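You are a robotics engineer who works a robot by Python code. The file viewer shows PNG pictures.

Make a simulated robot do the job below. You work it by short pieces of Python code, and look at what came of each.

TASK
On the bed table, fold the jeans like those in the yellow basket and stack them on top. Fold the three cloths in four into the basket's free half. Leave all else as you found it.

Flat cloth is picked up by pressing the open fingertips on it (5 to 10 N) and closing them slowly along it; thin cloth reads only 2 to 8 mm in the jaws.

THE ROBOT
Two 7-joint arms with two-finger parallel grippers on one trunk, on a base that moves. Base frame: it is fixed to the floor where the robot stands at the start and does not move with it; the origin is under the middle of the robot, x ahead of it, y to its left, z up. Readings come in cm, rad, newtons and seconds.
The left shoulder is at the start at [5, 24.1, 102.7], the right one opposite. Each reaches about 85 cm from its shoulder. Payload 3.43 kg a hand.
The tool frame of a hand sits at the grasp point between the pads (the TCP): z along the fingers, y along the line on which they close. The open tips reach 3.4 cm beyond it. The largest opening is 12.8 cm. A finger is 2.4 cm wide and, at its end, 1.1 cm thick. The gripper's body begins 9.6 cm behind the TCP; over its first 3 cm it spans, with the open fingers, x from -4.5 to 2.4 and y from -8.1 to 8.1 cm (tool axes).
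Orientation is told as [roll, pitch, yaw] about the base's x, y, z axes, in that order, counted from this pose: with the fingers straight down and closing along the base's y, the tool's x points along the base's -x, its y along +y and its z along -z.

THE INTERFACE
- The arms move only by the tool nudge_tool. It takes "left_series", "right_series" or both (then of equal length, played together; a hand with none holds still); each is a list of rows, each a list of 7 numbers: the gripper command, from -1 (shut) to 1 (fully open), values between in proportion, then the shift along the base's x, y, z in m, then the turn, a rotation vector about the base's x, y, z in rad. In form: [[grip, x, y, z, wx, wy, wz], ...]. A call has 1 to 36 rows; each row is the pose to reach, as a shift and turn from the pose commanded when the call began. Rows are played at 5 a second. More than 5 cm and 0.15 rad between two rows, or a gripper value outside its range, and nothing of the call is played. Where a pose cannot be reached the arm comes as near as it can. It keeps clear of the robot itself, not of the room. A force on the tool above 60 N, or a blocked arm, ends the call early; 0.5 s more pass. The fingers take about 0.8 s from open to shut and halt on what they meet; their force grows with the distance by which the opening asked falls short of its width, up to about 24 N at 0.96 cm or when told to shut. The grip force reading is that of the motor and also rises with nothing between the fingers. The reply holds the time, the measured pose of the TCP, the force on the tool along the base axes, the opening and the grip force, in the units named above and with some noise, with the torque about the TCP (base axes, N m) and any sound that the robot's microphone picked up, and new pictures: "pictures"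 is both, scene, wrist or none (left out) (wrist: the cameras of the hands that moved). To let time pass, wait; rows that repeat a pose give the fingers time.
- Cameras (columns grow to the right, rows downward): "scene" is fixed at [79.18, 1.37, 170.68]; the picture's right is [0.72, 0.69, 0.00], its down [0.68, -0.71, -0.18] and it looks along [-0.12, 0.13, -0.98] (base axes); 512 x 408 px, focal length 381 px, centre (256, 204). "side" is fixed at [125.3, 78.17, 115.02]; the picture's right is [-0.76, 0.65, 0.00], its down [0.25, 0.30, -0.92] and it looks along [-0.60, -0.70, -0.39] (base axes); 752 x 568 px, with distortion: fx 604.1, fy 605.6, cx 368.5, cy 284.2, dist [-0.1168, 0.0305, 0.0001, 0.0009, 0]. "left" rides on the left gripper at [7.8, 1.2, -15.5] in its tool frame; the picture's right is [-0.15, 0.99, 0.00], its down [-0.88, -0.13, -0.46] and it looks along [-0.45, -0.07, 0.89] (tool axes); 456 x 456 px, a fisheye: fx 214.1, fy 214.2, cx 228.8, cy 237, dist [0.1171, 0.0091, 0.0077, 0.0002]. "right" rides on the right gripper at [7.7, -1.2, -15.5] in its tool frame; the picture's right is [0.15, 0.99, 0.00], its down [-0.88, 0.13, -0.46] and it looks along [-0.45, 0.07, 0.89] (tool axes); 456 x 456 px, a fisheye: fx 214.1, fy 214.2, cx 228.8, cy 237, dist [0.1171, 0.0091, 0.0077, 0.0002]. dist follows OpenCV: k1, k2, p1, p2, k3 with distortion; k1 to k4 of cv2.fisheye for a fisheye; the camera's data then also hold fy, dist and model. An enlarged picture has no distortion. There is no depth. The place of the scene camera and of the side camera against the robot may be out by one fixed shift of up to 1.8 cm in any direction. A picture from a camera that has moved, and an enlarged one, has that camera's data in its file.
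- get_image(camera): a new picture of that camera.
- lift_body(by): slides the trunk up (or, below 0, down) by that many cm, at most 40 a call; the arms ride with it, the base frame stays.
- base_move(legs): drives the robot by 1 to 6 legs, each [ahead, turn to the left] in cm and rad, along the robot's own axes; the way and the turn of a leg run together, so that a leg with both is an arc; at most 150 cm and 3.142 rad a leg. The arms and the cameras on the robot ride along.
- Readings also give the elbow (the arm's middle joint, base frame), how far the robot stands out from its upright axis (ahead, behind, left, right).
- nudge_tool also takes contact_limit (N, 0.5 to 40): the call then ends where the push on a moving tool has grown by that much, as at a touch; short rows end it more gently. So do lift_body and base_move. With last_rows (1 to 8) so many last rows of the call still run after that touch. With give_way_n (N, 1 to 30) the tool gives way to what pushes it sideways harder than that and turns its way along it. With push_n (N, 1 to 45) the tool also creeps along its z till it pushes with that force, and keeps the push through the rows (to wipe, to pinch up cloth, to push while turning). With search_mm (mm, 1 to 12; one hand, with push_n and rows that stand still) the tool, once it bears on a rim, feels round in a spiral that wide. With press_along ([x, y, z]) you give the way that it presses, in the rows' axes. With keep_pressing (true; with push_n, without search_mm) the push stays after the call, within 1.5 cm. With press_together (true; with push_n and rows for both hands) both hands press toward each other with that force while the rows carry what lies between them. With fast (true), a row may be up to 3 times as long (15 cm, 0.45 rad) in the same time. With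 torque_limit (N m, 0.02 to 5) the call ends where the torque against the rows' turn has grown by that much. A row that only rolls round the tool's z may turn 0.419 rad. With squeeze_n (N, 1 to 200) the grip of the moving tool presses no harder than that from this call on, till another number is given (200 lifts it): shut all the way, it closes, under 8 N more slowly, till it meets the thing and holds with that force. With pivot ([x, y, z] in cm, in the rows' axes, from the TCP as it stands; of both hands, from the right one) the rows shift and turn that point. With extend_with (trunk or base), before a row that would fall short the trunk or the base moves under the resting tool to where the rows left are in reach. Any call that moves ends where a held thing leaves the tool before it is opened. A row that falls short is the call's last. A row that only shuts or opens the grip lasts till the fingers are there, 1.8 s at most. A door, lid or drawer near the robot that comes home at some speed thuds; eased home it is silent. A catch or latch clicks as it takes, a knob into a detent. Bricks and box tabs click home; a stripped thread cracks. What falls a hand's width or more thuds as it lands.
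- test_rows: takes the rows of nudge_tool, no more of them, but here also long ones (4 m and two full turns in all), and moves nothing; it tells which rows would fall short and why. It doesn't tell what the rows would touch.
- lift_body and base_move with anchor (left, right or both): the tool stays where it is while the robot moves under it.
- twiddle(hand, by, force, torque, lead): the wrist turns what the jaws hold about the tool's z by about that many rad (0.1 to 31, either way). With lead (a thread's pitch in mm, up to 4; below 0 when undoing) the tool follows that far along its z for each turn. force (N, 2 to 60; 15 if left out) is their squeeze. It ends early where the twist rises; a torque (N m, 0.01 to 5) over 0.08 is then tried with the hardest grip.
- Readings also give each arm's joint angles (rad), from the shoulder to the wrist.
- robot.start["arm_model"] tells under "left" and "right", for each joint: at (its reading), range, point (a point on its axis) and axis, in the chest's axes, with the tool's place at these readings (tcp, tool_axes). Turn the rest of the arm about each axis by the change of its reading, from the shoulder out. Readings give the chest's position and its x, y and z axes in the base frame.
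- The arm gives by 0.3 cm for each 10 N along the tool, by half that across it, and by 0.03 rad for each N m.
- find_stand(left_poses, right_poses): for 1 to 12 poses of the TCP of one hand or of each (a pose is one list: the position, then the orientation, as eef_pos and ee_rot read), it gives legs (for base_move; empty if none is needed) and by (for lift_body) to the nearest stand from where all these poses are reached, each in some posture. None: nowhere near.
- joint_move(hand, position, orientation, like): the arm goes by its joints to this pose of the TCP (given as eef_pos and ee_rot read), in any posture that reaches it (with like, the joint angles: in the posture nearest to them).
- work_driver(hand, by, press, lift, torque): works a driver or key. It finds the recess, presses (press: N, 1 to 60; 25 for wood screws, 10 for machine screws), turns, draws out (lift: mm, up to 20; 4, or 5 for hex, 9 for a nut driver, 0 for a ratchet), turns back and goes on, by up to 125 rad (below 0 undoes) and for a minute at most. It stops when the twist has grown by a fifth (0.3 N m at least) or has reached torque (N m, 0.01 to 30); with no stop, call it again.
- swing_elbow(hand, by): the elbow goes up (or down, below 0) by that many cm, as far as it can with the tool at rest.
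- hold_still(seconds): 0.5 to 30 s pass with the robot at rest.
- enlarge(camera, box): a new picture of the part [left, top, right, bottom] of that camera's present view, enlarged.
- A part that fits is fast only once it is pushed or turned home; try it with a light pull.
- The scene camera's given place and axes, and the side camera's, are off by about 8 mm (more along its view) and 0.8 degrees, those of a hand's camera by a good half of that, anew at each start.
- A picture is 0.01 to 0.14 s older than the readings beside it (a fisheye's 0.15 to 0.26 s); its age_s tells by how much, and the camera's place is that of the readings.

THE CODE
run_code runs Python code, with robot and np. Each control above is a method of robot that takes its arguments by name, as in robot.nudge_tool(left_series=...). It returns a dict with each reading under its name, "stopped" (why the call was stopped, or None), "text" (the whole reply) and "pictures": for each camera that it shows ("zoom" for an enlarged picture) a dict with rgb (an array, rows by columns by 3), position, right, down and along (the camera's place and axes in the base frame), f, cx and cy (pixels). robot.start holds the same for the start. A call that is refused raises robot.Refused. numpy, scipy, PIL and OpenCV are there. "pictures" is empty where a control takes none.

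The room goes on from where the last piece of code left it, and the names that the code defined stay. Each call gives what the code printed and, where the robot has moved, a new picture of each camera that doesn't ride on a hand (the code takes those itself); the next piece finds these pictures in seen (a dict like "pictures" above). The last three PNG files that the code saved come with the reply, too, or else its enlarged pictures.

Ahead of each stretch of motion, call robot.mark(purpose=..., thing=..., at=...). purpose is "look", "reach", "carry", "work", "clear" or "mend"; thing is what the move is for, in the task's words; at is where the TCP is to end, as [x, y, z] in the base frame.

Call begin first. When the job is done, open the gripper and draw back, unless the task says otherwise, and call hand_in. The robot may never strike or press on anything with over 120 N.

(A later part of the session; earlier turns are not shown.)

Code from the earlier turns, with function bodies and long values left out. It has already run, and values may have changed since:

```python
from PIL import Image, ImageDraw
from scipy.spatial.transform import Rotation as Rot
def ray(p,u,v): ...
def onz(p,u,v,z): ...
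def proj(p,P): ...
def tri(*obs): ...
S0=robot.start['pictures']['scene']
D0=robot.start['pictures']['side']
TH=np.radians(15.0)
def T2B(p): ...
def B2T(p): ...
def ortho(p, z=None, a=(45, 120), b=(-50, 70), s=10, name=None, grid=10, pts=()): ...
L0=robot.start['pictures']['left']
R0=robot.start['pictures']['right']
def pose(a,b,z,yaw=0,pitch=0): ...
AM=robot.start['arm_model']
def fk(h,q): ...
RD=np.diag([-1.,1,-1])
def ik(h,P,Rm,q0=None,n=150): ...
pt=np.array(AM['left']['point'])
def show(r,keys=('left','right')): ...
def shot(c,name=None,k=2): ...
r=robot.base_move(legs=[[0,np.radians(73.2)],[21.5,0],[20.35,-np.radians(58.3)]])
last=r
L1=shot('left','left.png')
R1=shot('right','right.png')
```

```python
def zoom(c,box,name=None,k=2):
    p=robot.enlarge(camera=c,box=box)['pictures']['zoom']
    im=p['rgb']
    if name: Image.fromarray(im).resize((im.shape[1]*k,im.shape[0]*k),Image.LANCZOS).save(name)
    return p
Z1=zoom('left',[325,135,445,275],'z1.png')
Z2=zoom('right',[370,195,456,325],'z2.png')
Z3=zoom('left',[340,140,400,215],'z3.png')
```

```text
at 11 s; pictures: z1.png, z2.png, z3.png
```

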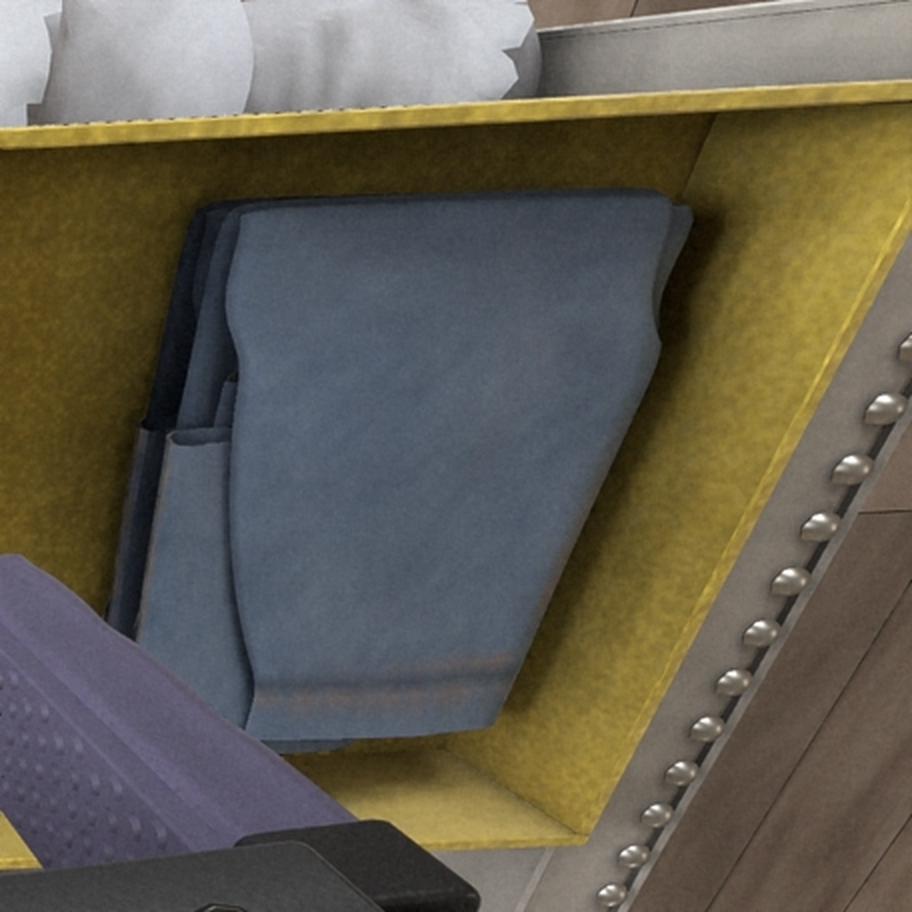

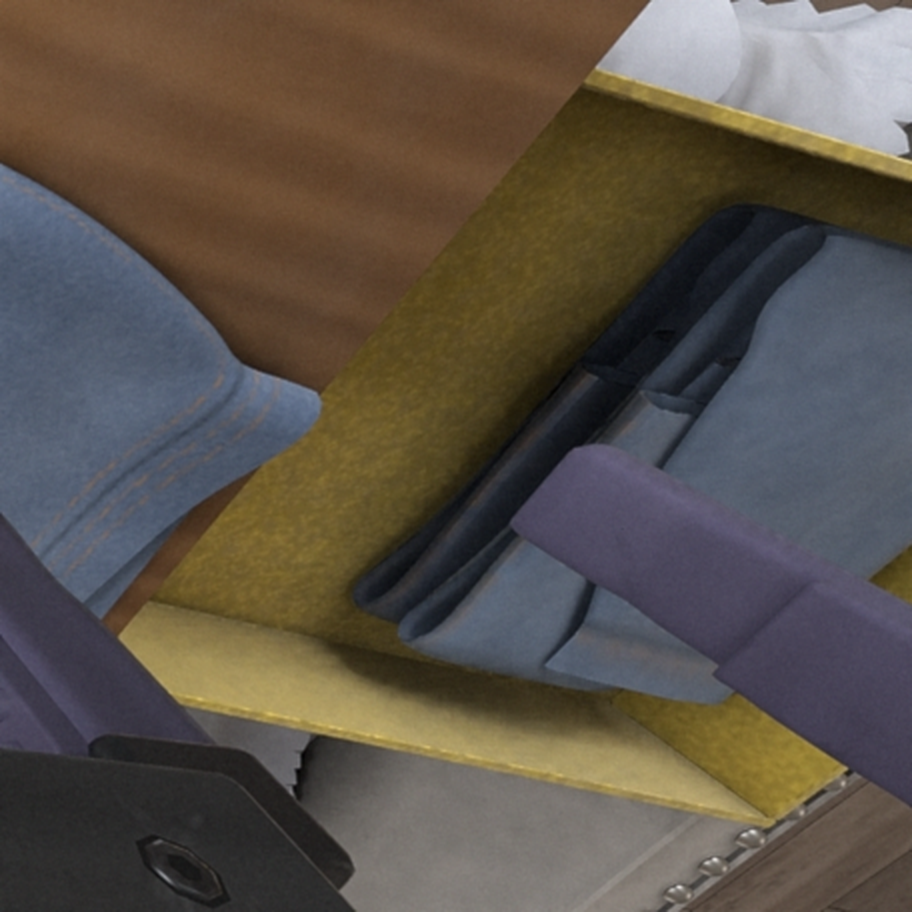

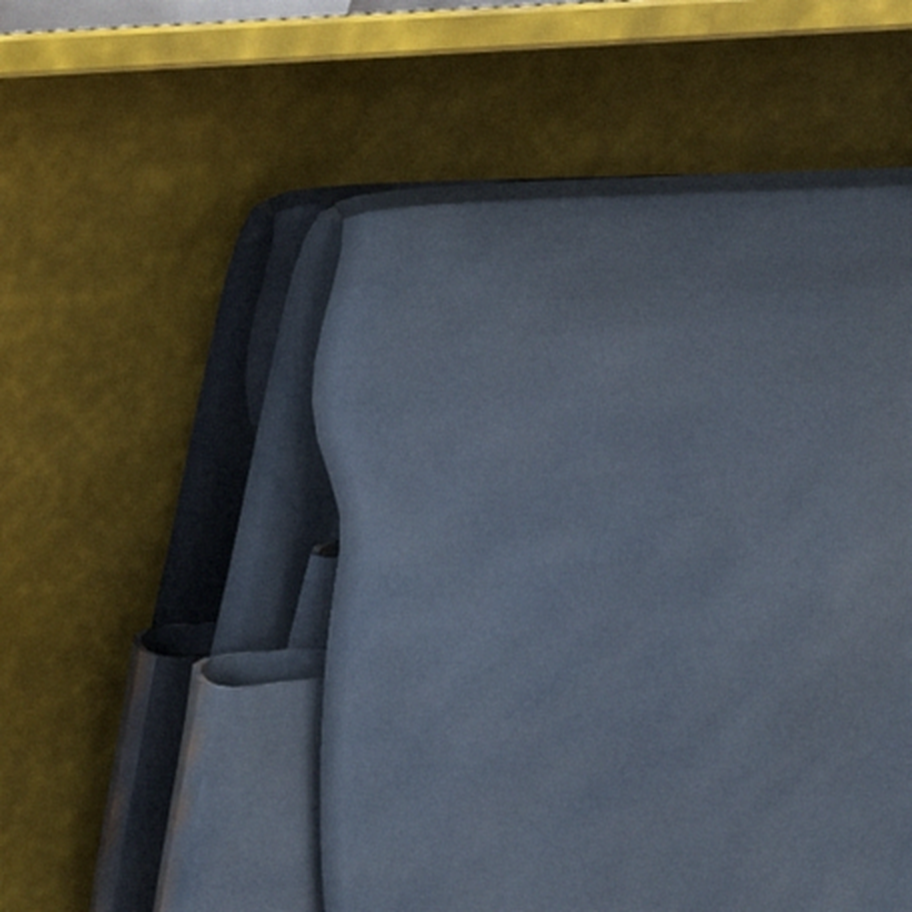

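```python
def tt(n,*o):
    X,e=tri(*o); print(n,B2T(X),e); return B2T(X)
tt('waist corner',(Z1,247/2,730/2),(Z2,546/2,668/2))
tt('hem corner',(Z1,168/2,435/2),(Z2,640/2,393/2))
tt('dark hem corner',(Z1,140/2,422/2),(Z2,582/2,365/2))
tt('fold corner',(Z1,240/2,212/2),(Z2,825/2,232/2))
tt('dark fold',(Z1,200/2,210/2),(Z2,735/2,208/2))
tt('rim far left',(Z1,585/2,845/2),(Z2,770/2,825/2))
tt('waist corner 2',(Z1,495/2,727/2),(Z2,728/2,703/2))
tt('table corner',(L1,478/2,226/2),(R1,885/2,376/2))
tt('jeans waist corner',(L1,459/2,426/2),(Z2,320/2,398/2))
tt('jeans waist corner S',(L1,459/2,426/2),(S0,1112/3,47/3))
tt('crotch',(R1,618/2,572/2),(S0,1143/3,259/3),(D0,680,458))
tt('hem near out',(R1,120/2,260/2),(S0,706/3,611/3),(D0,386,285))
tt('rim far near',(L1,503/2,561/2),(S0,1290/3,115/3))
ortho(L1,z=56,a=(45,100),b=(55,125),s=14,name='o.png',grid=5)
ortho(L1,z=64,a=(45,100),b=(55,125),s=14,name='o2.png',grid=5)
ortho(Z1,z=56,a=(50,90),b=(80,125),s=22,name='o3.png',grid=5)
```

```text
waist corner [85.33 88.02 69.9 ] [0.59, 0.59]
hem corner [72.25 82.12 68.96] [0.14, 0.14]
dark hem corner [72.33 82.42 66.52] [0.1, 0.1]
fold corner [64.48 82.36 69.54] [0.01, 0.01]
dark fold [64.64 82.91 66.42] [0.03, 0.03]
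rim far left [ 89.95 101.59  72.49] [0.47, 0.47]
waist corner 2 [85.37 98.16 70.05] [0.36, 0.36]
table corner [58.55 59.96 76.05] [0.26, 0.26]
jeans waist corner [72.47 58.02 77.73] [0.23, 0.23]
jeans waist corner S [71.73 57.62 76.81] [0.87, 0.87]
crotch [83.64 41.32 75.61] [1.18, 1.41, 0.75]
hem near out [64.93 -6.48 76.54] [0.88, 0.88, 0.23]
rim far near [88.54 61.63 73.  ] [0.09, 0.09]
at 11 s; pictures: o.png, o2.png, o3.png
```

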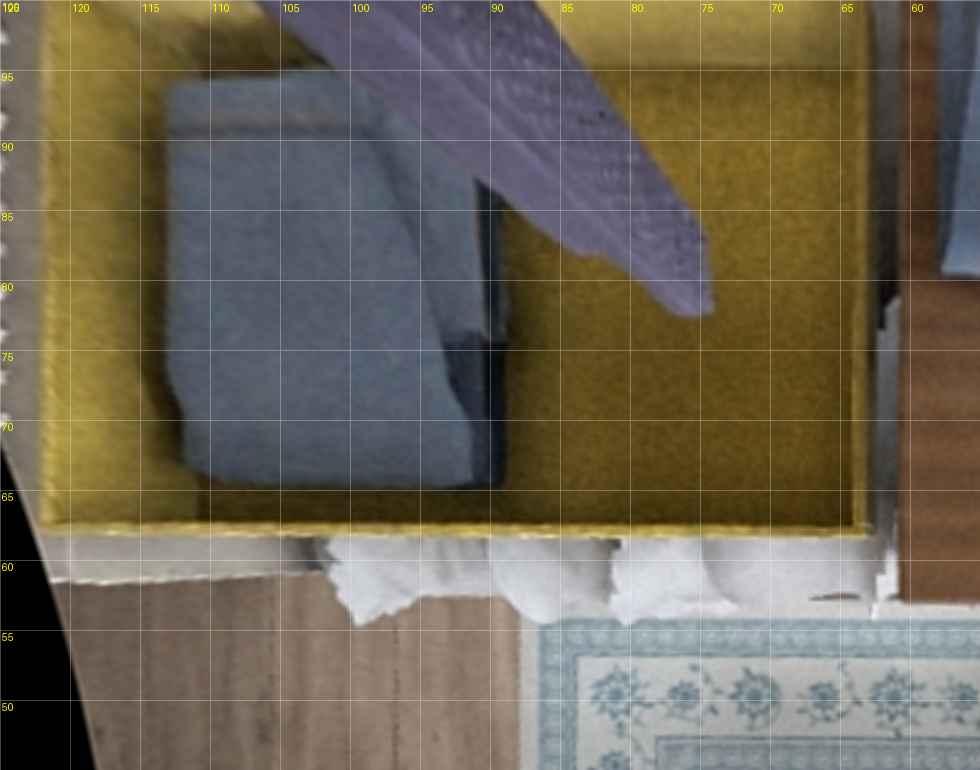

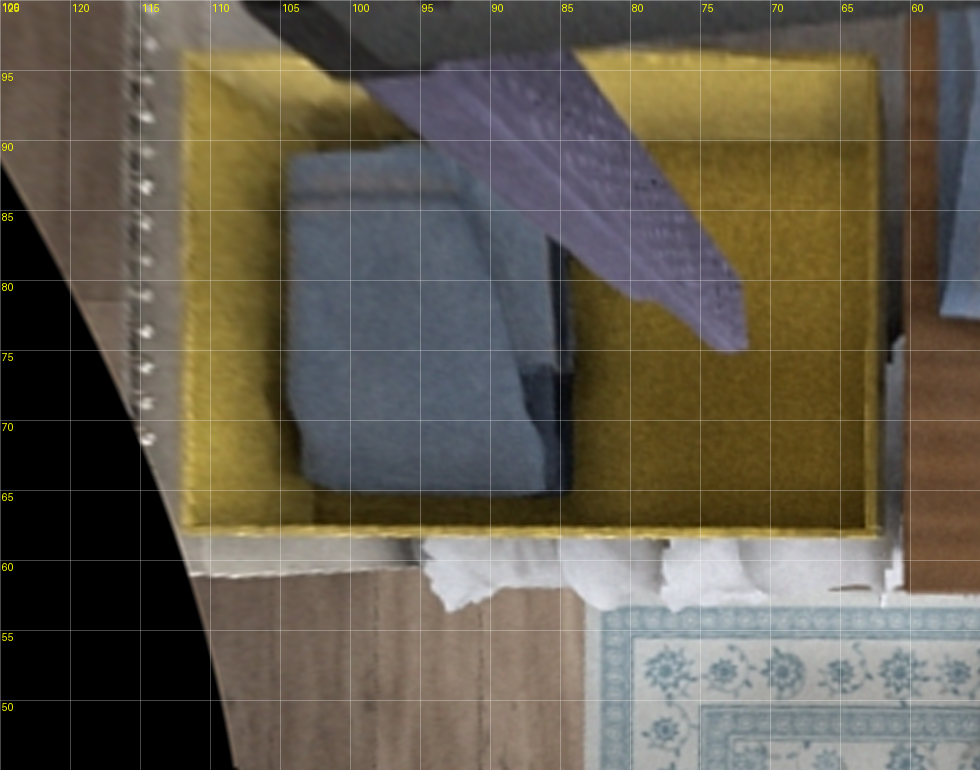

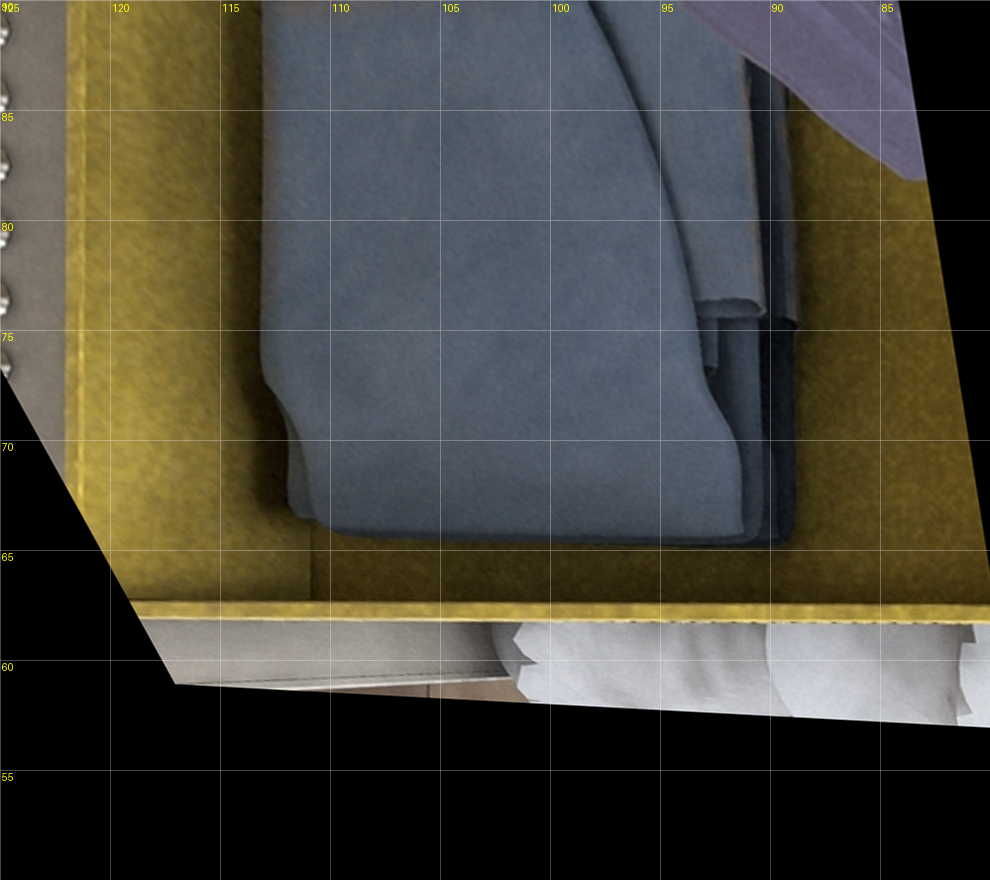

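```python
def handR(r,h): return Rot.from_euler('xyz',r[h+'_ee_rot']).as_matrix()@RD
def tips(r,h):
    R=handR(r,h);p=np.array(r[h+'_eef_pos']);g=r[h+'_finger_gap']/2
    return [p+R@np.array([0,s*(g+.55),3.4]) for s in (-1,1)]
def tipcorn(r,h):
    R=handR(r,h);p=np.array(r[h+'_eef_pos']);g=r[h+'_finger_gap']/2
    return [p+R@np.array([x,s*(g+y),3.4]) for s in (-1,1) for x,y in ((-1.2,0),(1.2,0),(1.2,1.1),(-1.2,1.1))]
def crop(p,P,half=20,k=8,quads=None):
    uv=proj(p,P);c=uv.mean(0);x0=int(c[0]-half);y0=int(c[1]-half)
    im=Image.fromarray(p['rgb']).crop((x0,y0,x0+2*half,y0+2*half)).resize((2*half*k,2*half*k),Image.LANCZOS);d=ImageDraw.Draw(im)
    q=(uv-[x0,y0])*k; d.polygon([tuple(a) for a in q],outline=(255,0,0))
    return im
S1=shot('scene');D1=shot('side')
ims=[]
for p,rr,h in [(S0,robot.start,'left'),(S0,robot.start,'right'),(D0,robot.start,'left'),(D0,robot.start,'right'),(S1,last,'right'),(D1,last,'right'),(L1,last,'left'),(R1,last,'right')]:
    c=tipcorn(rr,h); ims+= [crop(p,c[:4],16,10),crop(p,c[4:],16,10)]
W=Image.new('RGB',(1280,1280))
for i,im in enumerate(ims): W.paste(im,(i%4*320,i//4*320))
W.save('cal.png')
```

```text
at 11 s; pictures: cal.png
```

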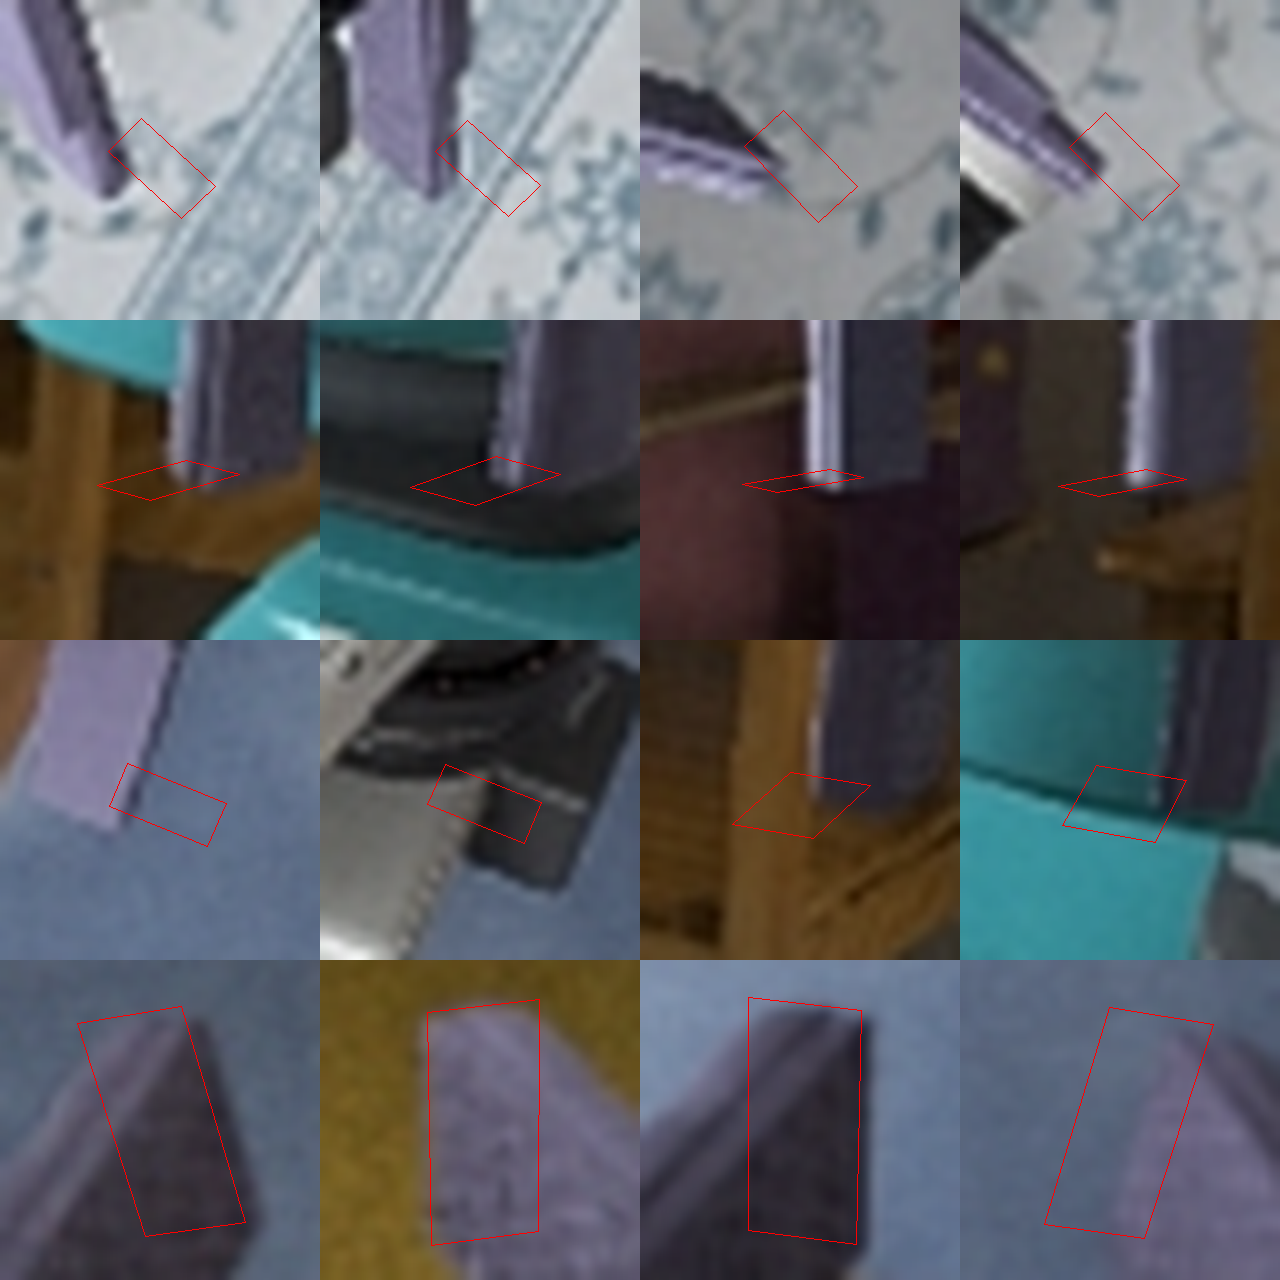

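```python
CAL={c:np.zeros(6) for c in ('scene','side','left','right')}
def tag(p,c,parent=None):
    q=parent or p
    p['cam']=c;p['Rb']=np.array([q['right'],q['down'],q['along']],float).T
    p['nom']={k:np.array(p[k],float) for k in ('position','right','down','along')}
    return fix(p)
def fix(p,cal=None):
    x=(cal or CAL)[p['cam']];Rb=p['Rb'];M=Rb@Rot.from_rotvec(x[:3]).as_matrix()@np.linalg.inv(Rb)
    for k in ('right','down','along'): p[k]=M@p['nom'][k]
    p['position']=p['nom']['position']+Rb@x[3:]
    return p
for p,c in [(S0,'scene'),(S1,'scene'),(D0,'side'),(D1,'side'),(L0,'left'),(L1,'left'),(R0,'right'),(R1,'right')]: tag(p,c)
tag(Z1,'left',L1);tag(Z2,'right',R1)
def shot(c,name=None,k=2):
    p=tag(dict(robot.get_image(camera=c)['pictures'][c]),c)
    if name: Image.fromarray(p['rgb']).resize((p['rgb'].shape[1]*k,p['rgb'].shape[0]*k),Image.LANCZOS).save(name)
    return p
def zoom(c,box,name=None,k=2):
    par=robot.get_image(camera=c)['pictures'][c]
    p=tag(dict(robot.enlarge(camera=c,box=[int(b) for b in box])['pictures']['zoom']),c,par);im=p['rgb']
    if name: Image.fromarray(im).resize((int(im.shape[1]*k),int(im.shape[0]*k)),Image.LANCZOS).save(name)
    return p
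FE={'hno':(64.9,-6.5,76),'hni':(75,-6.5,76),'hfi':(92,-6.5,76),'hfo':(102,-6.5,76),'wn':(72,58,77),'seamT':(84,53.5,76),'tcNL':(57.5,60,75),'tcFL':(110,59,75),'tcNR':(57,-38,75),'tcFR':(110,-38,75),'gc':(57.5,-11,76),'rc':(77,-10,77)}
TP={}
for nm,P,cs in [('a',S1,'scene'),('b',D1,'side'),('c',R1,'right'),('d',L1,'left')]:
    H,W=P['rgb'].shape[:2]
    for f,X in FE.items():
        u,v=proj(P,T2B(X))[0]
        hw=W/12
        if 5<u<W-5 and 5<v<H-5:
            u=np.clip(u,hw,W-hw);hh=hw*H/W;v=np.clip(v,hh,H-hh)
            TP[cs,f]=zoom(cs,[u-hw,v-hh,u+hw,v+hh])
def montage(keys,name):
    Wd=Image.new('RGB',(1500,300*((len(keys)+4)//5)));d=ImageDraw.Draw(Wd);org={}
    for i,k in enumerate(keys):
        p=TP[k];u,v=proj(p,T2B(FE[k[1]]))[0];x0=int(u-150);y0=int(v-150)
        Wd.paste(Image.fromarray(p['rgb']).crop((x0,y0,x0+300,y0+300)),(i%5*300,i//5*300));d.text((i%5*300+3,i//5*300+3),str(k),fill=(255,255,0));org[k]=(x0-i%5*300,y0-i//5*300)
    Wd.save(name);return org
ks=list(TP);print(len(ks))
ORG=montage(ks[:20],'m1.png');ORG.update(montage(ks[20:],'m2.png'))
```

```text
33
at 11 s; pictures: m1.png, m2.png
```

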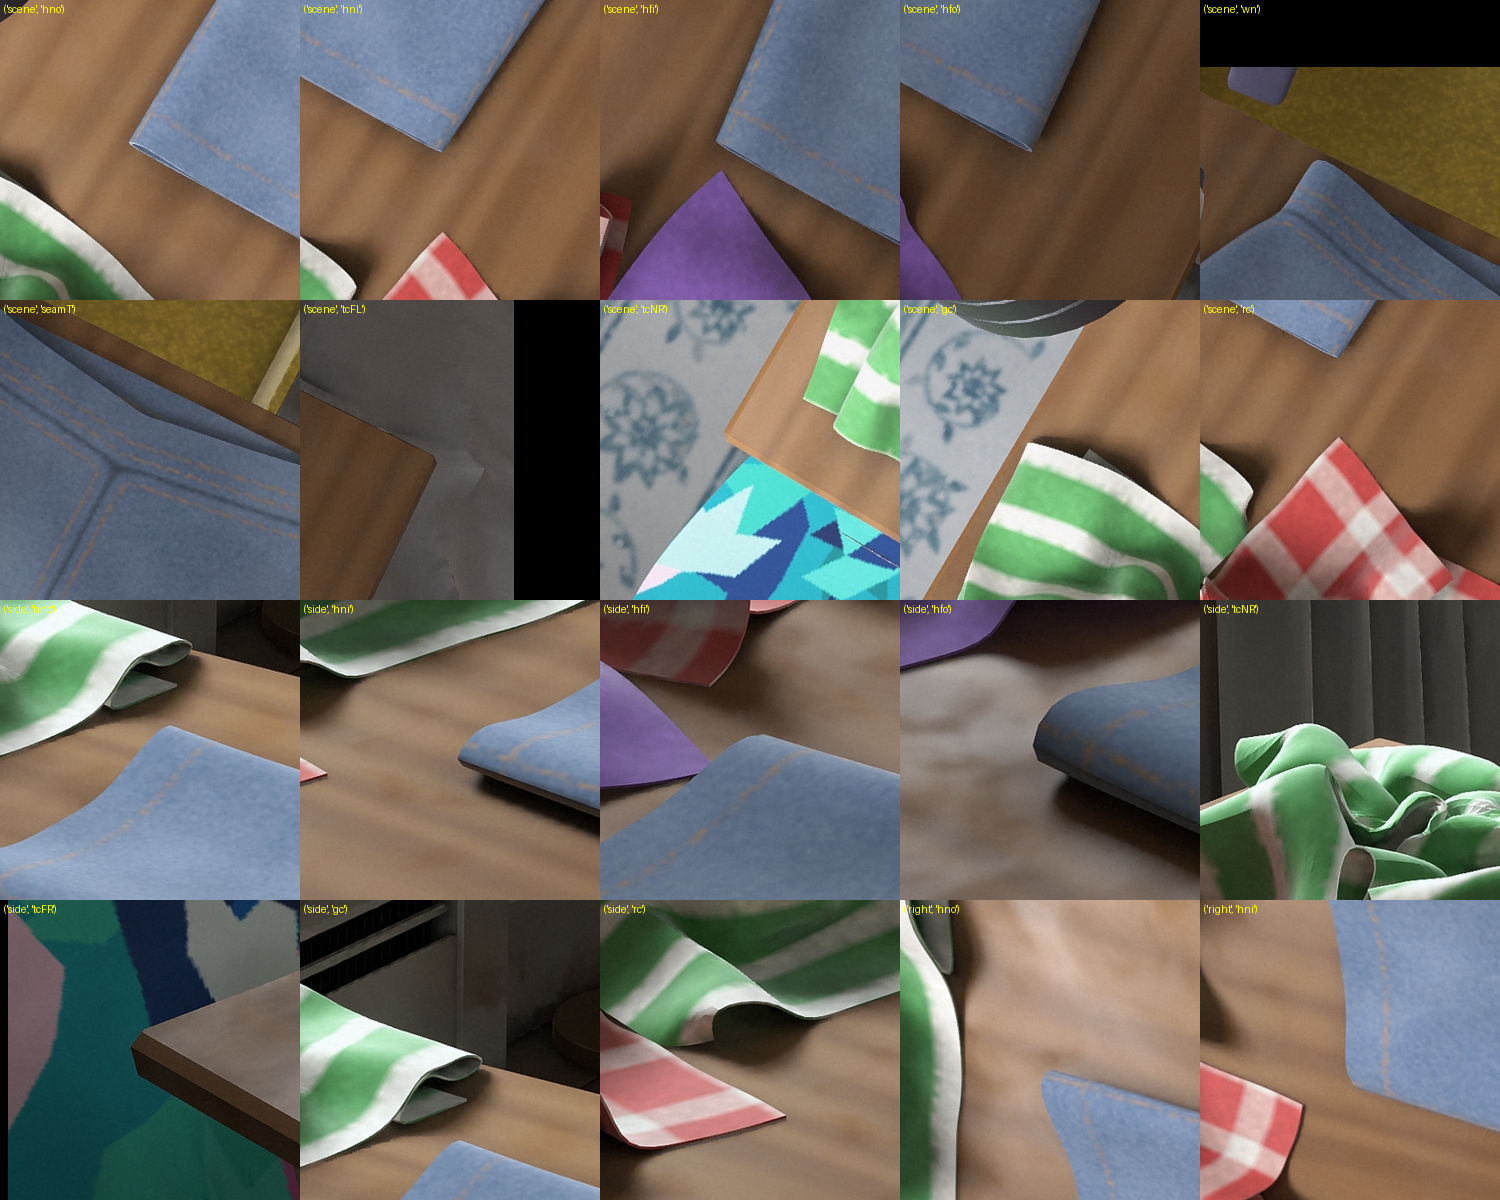

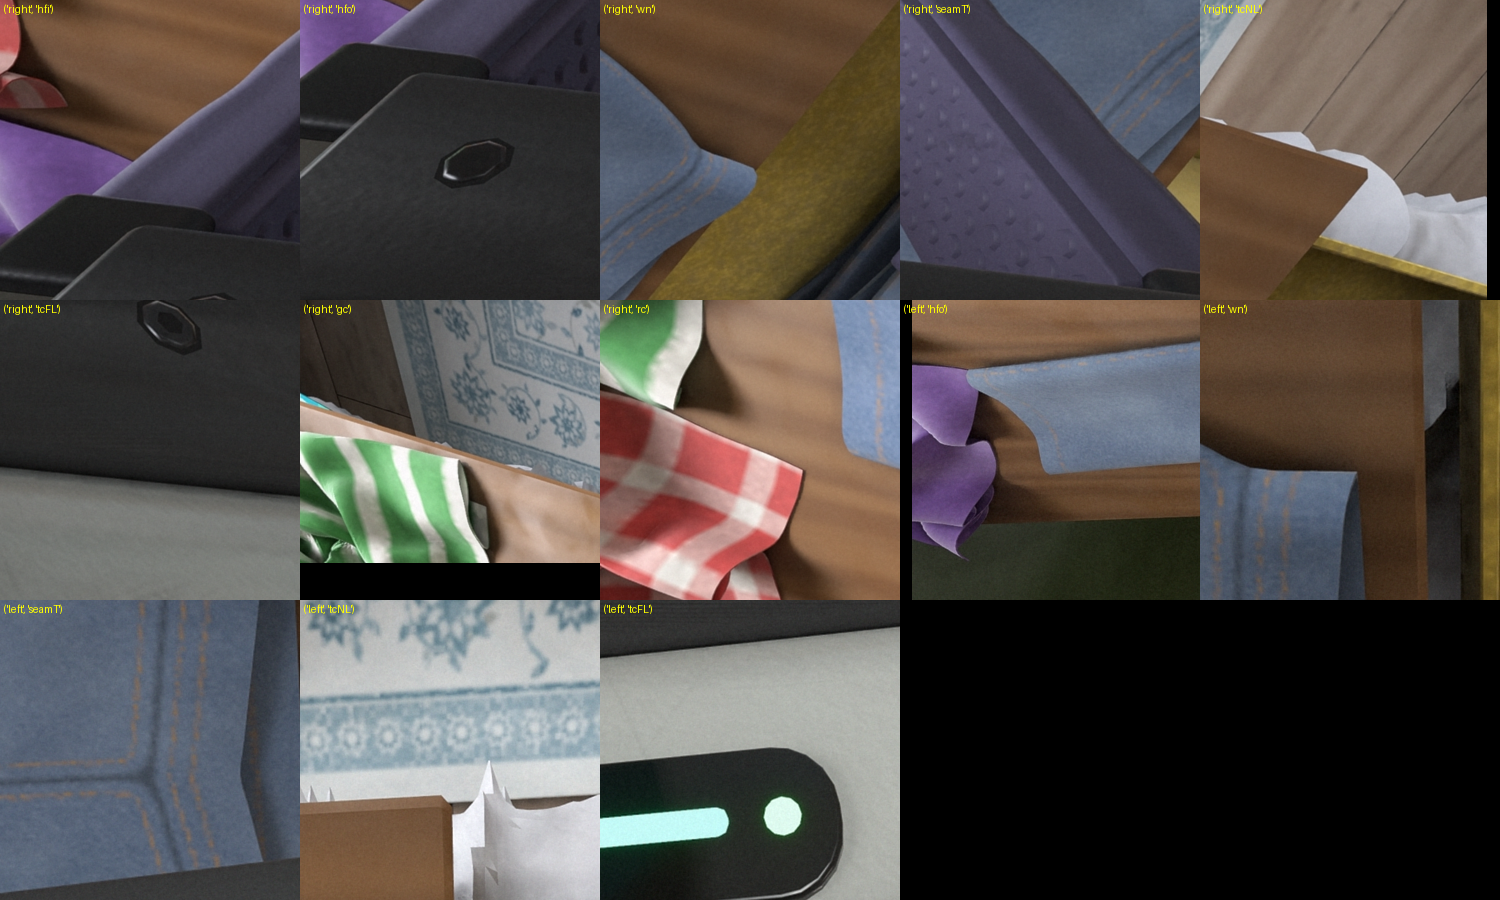

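```python
from scipy.optimize import least_squares
def ob(c,f,u,v,s=3): o=ORG[c,f]; return (TP[c,f],u+o[0],v+o[1],s)
TIES={
'hno':[ob('scene','hno',130,144,4),ob('side','hno',172,730,8),ob('right','hno',1046,1076,6)],
'hni':[ob('scene','hni',442,151),ob('side','hni',458,758),ob('right','hni',1351,1080,6)],
'hfo':[ob('scene','hfo',1032,151),ob('side','hfo',1034,745,5),ob('left','hfo',1048,474,6)],
'rc':[ob('scene','rc',1339,437,2),ob('side','rc',786,1116,2),ob('right','rc',803,472,2)],
'pc':[ob('scene','hfi',722,171,2),ob('side','hfi',714,769,5)],
'gc2':[ob('scene','gc',1089,449,2),ob('side','gc',467,1100,2),ob('right','gc',486,505,3)],
'seamT':[ob('scene','seamT',113,467),ob('left','seamT',150,777)],
'seamV':[ob('scene','seamT',143,413,5),ob('left','seamT',240,772,5)],
'wn':[ob('scene','wn',1322,160,5),ob('left','wn',1358,472,5),ob('right','wn',756,176,6)],
'tcNL':[ob('left','tcNL',444,808),ob('right','tcNL',1366,177)],
'tcNR':[ob('scene','tcNR',735,435),ob('side','tcNR',1380,739,4)],
'rimFL':[(Z1,585/2,845/2,3),(Z2,770/2,825/2,3)],
'hemB':[(Z1,168/2,435/2,2),(Z2,640/2,393/2,2)],
}
KN=[]
offs=[(-80,-11),(-81,-11),(-70,-20),(-68,-22),(65,-6),(65,-12),(65,0),(66,-1),(-84,-12),None,(79,-20),(87,-22),(18,5),(-5,0),(12,3),(60,12)]
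i=0
for p,rr,h in [(S0,robot.start,'left'),(S0,robot.start,'right'),(D0,robot.start,'left'),(D0,robot.start,'right'),(S1,last,'right'),(D1,last,'right'),(L1,last,'left'),(R1,last,'right')]:
    for X in tips(rr,h):
        if offs[i]: KN.append((p,X,proj(p,X)[0]+np.array(offs[i])/10,0.8))
        i+=1
PLANE=[]
def bundle():
    cams=list(CAL);names=list(TIES)
    pics={id(o[0]):o[0] for v in TIES.values() for o in v};pics.update({id(k[0]):k[0] for k in KN})
    X0=np.array([tri(*[o[:3] for o in TIES[n]])[0] for n in names])
    def res(x):
        cal={c:x[6*i:6*i+6] for i,c in enumerate(cams)};sh=x[24:27];X=x[27:].reshape(-1,3)
        for p in pics.values(): fix(p,cal)
        out=[sh/1.0]
        for c,p in (('scene',S0),('side',D0)): out+=[cal[c][:3]/0.009,(cal[c][3:]-p['Rb'].T@sh)/np.array([.5,.5,.9])]
        for c in ('left','right'): out+=[cal[c][:3]/0.006,cal[c][3:]/np.array([.3,.3,.5])]
        for n,Xn in zip(names,X):
            for p,u,v,s in TIES[n]: out.append((proj(p,Xn)[0]-[u,v])/s)
        for p,P,uv,s in KN: out.append((proj(p,P)[0]-uv)/s)
        for n,z,s in PLANE: out.append([(X[names.index(n),2]-z)/s])
        return np.concatenate(out)
    x0=np.r_[np.concatenate([CAL[c] for c in cams]),np.zeros(3),X0.ravel()]
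    sol=least_squares(res,x0,loss='soft_l1',x_scale=np.r_[np.tile([.01]*3+[1]*3,4),np.ones(3+X0.size)])
    for i,c in enumerate(cams): CAL[c]=sol.x[6*i:6*i+6]; print(c,np.degrees(CAL[c][:3]),CAL[c][3:])
    rr=res(sol.x);print('shift',sol.x[24:27],'rms',np.sqrt(np.mean(rr**2)),np.abs(rr).max())
    for n,X in zip(names,sol.x[27:].reshape(-1,3)): print(n,B2T(X),tri(*[o[:3] for o in TIES[n]])[1])
bundle()
for p in [S0,S1,D0,D1,L0,L1,R0,R1,Z1,Z2]+list(TP.values()): fix(p)
ortho(S0,z=75.5,name='o.png',a=(50,115),b=(-45,75),s=12,grid=5)
ortho(L1,z=73,a=(50,100),b=(50,110),s=16,name='o2.png',grid=5)
```

```text
scene [-0.09  0.53  0.13] [ 0.99  0.39 -0.88]
side [ 0.27 -0.32 -0.09] [-0.56  0.64  0.02]
left [0.09 0.25 0.2 ] [-0.16  0.04 -0.24]
right [ 0.07 -0.32 -0.32] [-0.24 -0.09  0.63]
shift [ 0.83  0.23 -0.15] rms 0.45416329869926675 1.4811063646543061
hno [66.05 -6.34 76.8 ] [0.06, 0.05, 0.09]
hni [76.6  -6.38 76.21] [0.18, 0.05, 0.2]
hfo [103.45  -6.64  76.47] [0.03, 0.11, 0.11]
rc [78.3  -9.22 75.64] [0.03, 0.01, 0.03]
pc [93.55 -7.44 75.63] [0.03, 0.03]
gc2 [60.66 -9.74 75.63] [0.07, 0.03, 0.08]
seamT [85.19 53.26 75.69] [0.07, 0.07]
seamV [85.12 56.16 75.87] [0.06, 0.06]
wn [72.89 58.18 76.48] [0.18, 0.29, 0.13]
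tcNL [58.7  59.8  75.25] [0.02, 0.02]
tcNR [ 58.  -37.4  75.7] [0.02, 0.02]
rimFL [ 91.71 104.96  69.95] [0.02, 0.02]
hemB [72.85 83.96 66.45] [0.04, 0.04]
at 11 s; pictures: o.png, o2.png
```

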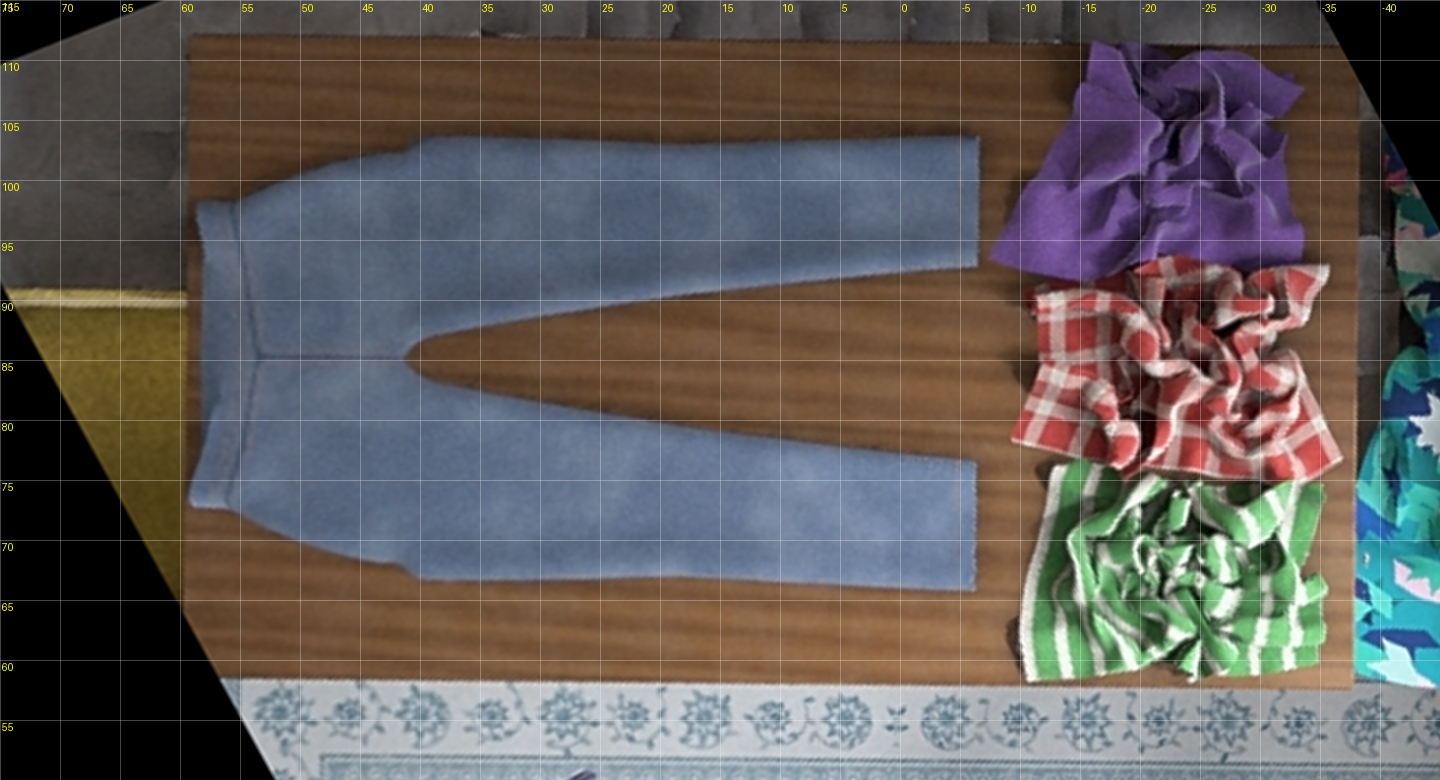

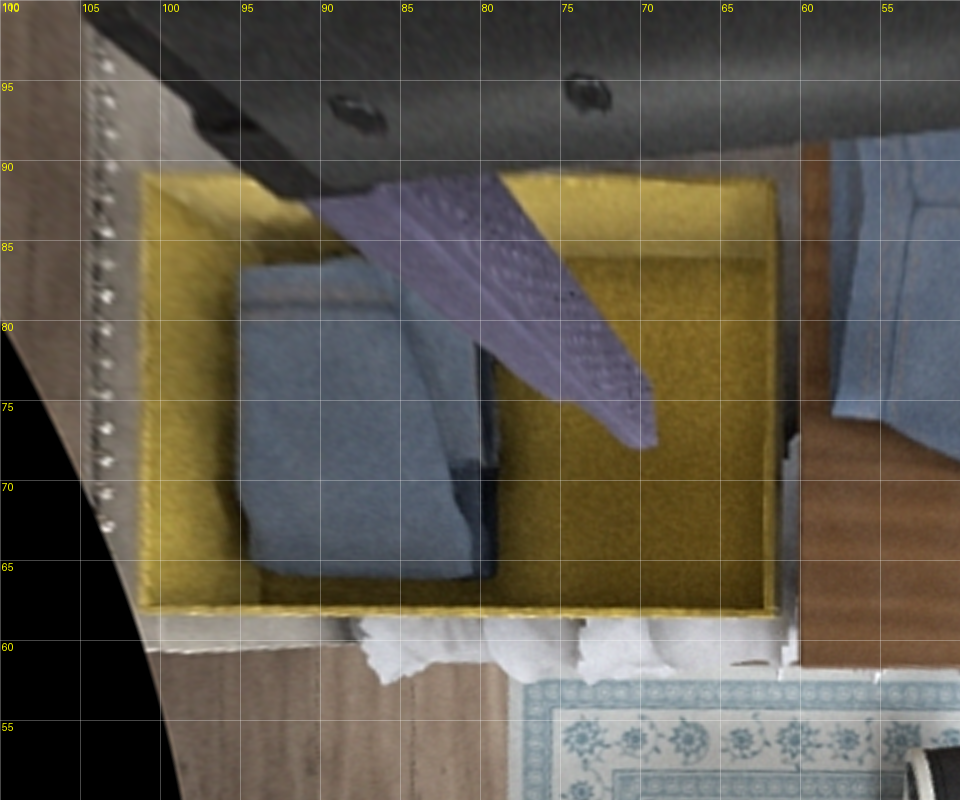

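```python
from scipy.spatial.transform import Slerp
from scipy.interpolate import PchipInterpolator, CubicSpline
ZT=75.4
def ori(yaw=0,pitch=0,roll=0):
    # table frame; yaw about z (deg), pitch>0: fingers point ahead, roll>0: fingers point left
    return Rot.from_euler('z',yaw,degrees=True)*Rot.from_euler('y',-pitch,degrees=True)*Rot.from_euler('x',roll,degrees=True)
def fdir(R): return R.apply([0,0,-1.])
def cur(h,r=None):
    r=r or last
    R=Rot.from_euler('z',-TH)*Rot.from_euler('xyz',r[h+'_ee_rot']); return B2T(r[h+'_eef_pos'])+3.4*fdir(R),R
GR={'left':12.8,'right':12.8}
def g2c(w): return float(np.clip(w/6.4-1,-1,1))
def sample(h,wps,ns):
    # wps: (tip, R, opening); ns: rows for each stretch; smooth through the waypoints
    p0,R0=cur(h);P=[p0];Rs=[R0];G=[GR[h]]
    for p,R,g in wps:
        P.append(P[-1] if p is None else np.array(p,float));Rs.append(Rs[-1] if R is None else R);G.append(G[-1] if g is None else g)
    t=np.r_[0,np.cumsum(ns)];tt_=np.arange(1,t[-1]+1)
    PP=PchipInterpolator(t,np.array(P))(tt_);RR=Slerp(t,Rot.concatenate(Rs))(tt_);GG=np.interp(tt_,t,G)
    return [(PP[i],RR[i],GG[i]) for i in range(len(tt_))]
def torows(h,S):
    p0,R0=cur(h);c0=p0-3.4*fdir(R0);rows=[]
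    for p,R,g in S:
        rows.append([g2c(g)]+list(T2B(p-3.4*fdir(R)-c0)/100)+list(T2B((R*R0.inv()).as_rotvec())))
    return [[float(x) for x in r] for r in rows]
def steps(rows):
    a=np.vstack([np.zeros(7),rows]);d=np.linalg.norm(np.diff(a[:,1:4],axis=0),axis=1).max()*100
    Rr=Rot.from_rotvec(a[:,4:]);return round(d,2),round(float((Rr[1:]*Rr[:-1].inv()).magnitude().max()),3)
def build(ns,L=None,R=None):
    kw={};SS={}
    for h,w in (('left',L),('right',R)):
        if w: SS[h]=sample(h,w,ns);kw[h+'_series']=torows(h,SS[h])
    return kw,SS
def test(ns,L=None,R=None):
    kw,SS=build(ns,L,R);print({k:steps(v) for k,v in kw.items()});r=robot.test_rows(**kw);print(r['text']);return r
def mark(purpose,thing,tip,R=None):
    R=R or ori(); robot.mark(purpose=purpose,thing=thing,at=[round(float(x),1) for x in T2B(np.array(tip,float)-3.4*fdir(R))])
def go(ns,L=None,R=None,m=None,quiet=False,**opt):
    global last
    kw,SS=build(ns,L,R)
    if m:
        h=m[2] if len(m)>2 else list(SS)[0]; mark(m[0],m[1],SS[h][-1][0],SS[h][-1][1])
    r=robot.nudge_tool(**kw,**opt);last=r
    for h in SS: GR[h]=SS[h][-1][2]
    if not quiet: st(list(SS))
    return r
def st(hs=('left','right')):
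    r=last;print('t',r['time'],'stopped:',r['stopped'],'chest z',r['chest position'][2])
    for h in hs:
        p,R=cur(h);e=R.as_euler('ZYX',degrees=True)
        print(' ',h,'tip',p,'ypr',np.round([e[0],-e[1],e[2]],1),'F',B2T(r[h+'_wrist_force']),'gap',r[h+'_finger_gap'],'gf',r[h+'_grip_force'],'q',np.array(r[h+'_joint angles']),'elb',B2T(r[h+'_elbow']))
    std=('time','left_','right_','trunk travel','robot x','stands out','chest ')
    for l in r['text'].split('\n'):
        if l and not l.startswith(std): print('  >',l)
st()
RL0=ori(-35,28);RR0=ori(35,30)
fl=lambda R,d: Rot.from_euler('y',-d,degrees=True)*R
test([10,4,4,4,4,4],L=[((96,54,80),RL0,4.5),((96,54,76),None,None),((92,54,84),fl(RL0,10),None),((85,54,86),fl(RL0,20),None),((79,54,83),fl(RL0,30),None),((74,54,79),fl(RL0,35),None)],
 R=[((101,-2.5,80),RR0,4.5),((101,-2.5,76),None,None),((95,-2.5,85),fl(RR0,10),None),((85,-2.5,87),fl(RR0,20),None),((76,-2.5,82),fl(RR0,30),None),((69,-2.5,79),fl(RR0,35),None)])
```

```text
t 11.4 stopped: stopped in leg 3: the robot was blocked (the scanner: something stands in the base's way); the commanded pose is now the measured one chest z 102.66
  left tip [69.18 58.09 87.6 ] ypr [ 5.3 -0.   0. ] F [0.49 0.28 0.  ] gap 12.79 gf 0.0 q [ 1.96  0.9  -1.71  1.73  1.84 -1.7   0.83] elb [ 45.92  76.73 110.3 ]
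  right tip [69.63 21.22 89.16] ypr [ 5.3 -0.   0. ] F [-1.75  0.05 -0.1 ] gap 12.79 gf 0.1 q [ 1.89  0.52 -1.54  1.74 -1.26  1.71 -1.9 ] elb [ 60.91  -7.21 111.4 ]
  > stops so far: 1
  > stopped in leg 3: the robot was blocked (the scanner: something stands in the base's way); the commanded pose is now the measured one
{'left_series': (np.float64(4.4), 0.085), 'right_series': (np.float64(6.53), 0.073)}
right hand would fall short: row 6, 7, 8, 9, 10, 11, 12, 13, 14, 15, 16, 17, 18, 19, 20, 21, 22, 23, 30 (row 6: joint 7 at its end (1 is at the shoulder); short by 2.5 cm and 0.052 rad; the last pose is in reach with the trunk moved by 5.0 cm; with extend_with the robot looks for a place from which the rows are in reach)
at 11 s; pictures: scene, side
```

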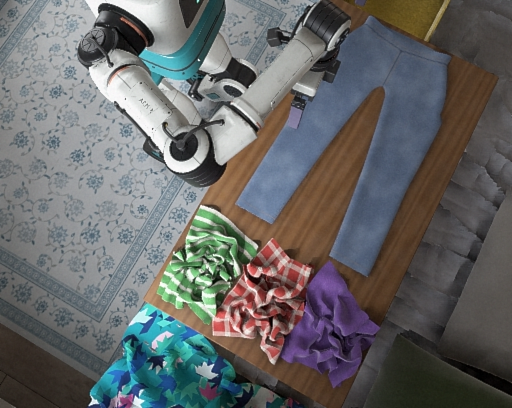

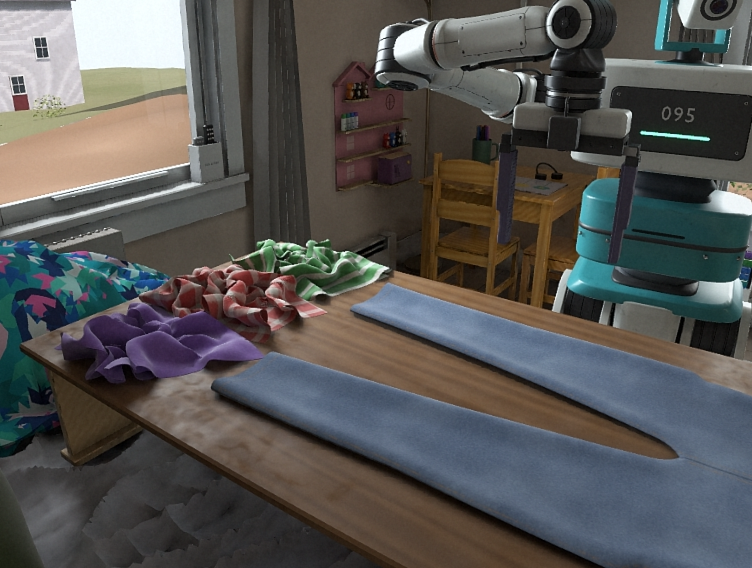

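```python
FLIP=Rot.from_euler('z',180,degrees=True)
RR0=ori(35,30)*FLIP
test([19,3,3,3,3,3],L=[((96,54,80),RL0,4.5),((96,54,76),None,None),((92,54,84),fl(RL0,10),None),((85,54,86),fl(RL0,20),None),((79,54,83),fl(RL0,30),None),((74,54,79),fl(RL0,35),None)],
 R=[((101,-2.5,80),RR0,4.5),((101,-2.5,76),None,None),((95,-2.5,85),fl(RR0,10),None),((85,-2.5,87),fl(RR0,20),None),((76,-2.5,82),fl(RR0,30),None),((69,-2.5,79),fl(RR0,35),None)]);
kw,SS=build([15,5],L=[((94,54,85),ori(-30,24),5),((96,54,80.5),RL0,4.5)],R=[((97,0.5,86),Rot.from_rotvec((RR0*cur('right')[1].inv()).as_rotvec()*.75)*cur('right')[1],5),((101,-2.5,80.5),RR0,4.5)])
print({k:steps(v) for k,v in kw.items()},robot.test_rows(**kw)['text'])
```

```text
{'left_series': (np.float64(3.92), 0.058), 'right_series': (np.float64(4.71), 0.139)}
right hand would fall short: row 34 (row 34: joint 4 at its end (1 is at the shoulder); short by 0.9 cm and 0.017 rad; the last pose is in reach with the trunk moved by 5.0 cm; with extend_with the robot looks for a place from which the rows are in reach)
{'left_series': (np.float64(2.49), 0.049), 'right_series': (np.float64(3.29), 0.132)} every row is in reach
at 11 s; pictures: scene, side
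```

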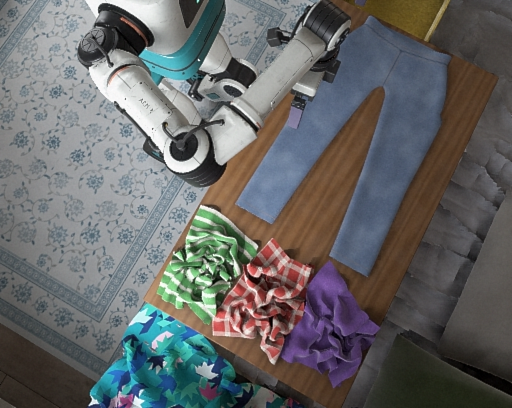

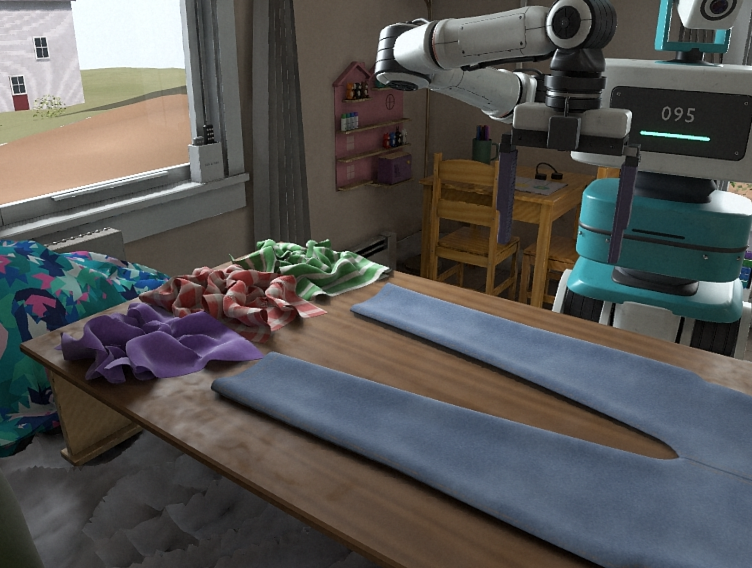

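```python
def mid(h,R,f): R0=cur(h)[1]; return Rot.from_rotvec((R*R0.inv()).as_rotvec()*f)*R0
go([15,5],L=[((94,54,85),mid('left',RL0,.8),5),((96,54,80),RL0,4.6)],R=[((97,0.5,86),mid('right',RR0,.75),5),((100.8,-2.8,80),RR0,4.6)],m=('reach','jeans'))
L2=shot('left','left.png');R2=shot('right','right.png')
```

```text
t 15.9 stopped: None chest z 102.66
  left tip [95.97 53.99 80.  ] ypr [-34.6  28.   -0.1] F [ 1.1   0.64 -0.3 ] gap 4.73 gf 0.1 q [ 1.59  0.47 -1.56  0.82  1.75 -1.14 -0.39] elb [ 56.02  66.88 103.2 ]
  right tip [100.81  -2.82  80.  ] ypr [-145.   -30.2   -0.1] F [-1.86  1.95  1.8 ] gap 4.7 gf 0.0 q [ 1.6   0.71 -1.62  0.74 -1.26  1.11 -0.55] elb [ 59.76 -12.28 103.3 ]
  > left joints allow a turn about the tool's z of: [2.618, -3.491]
  > right joints allow a turn about the tool's z of: [3.665, -2.443]
  > stops so far: 1
at 16 s; pictures: scene, side, left.png, right.png
```

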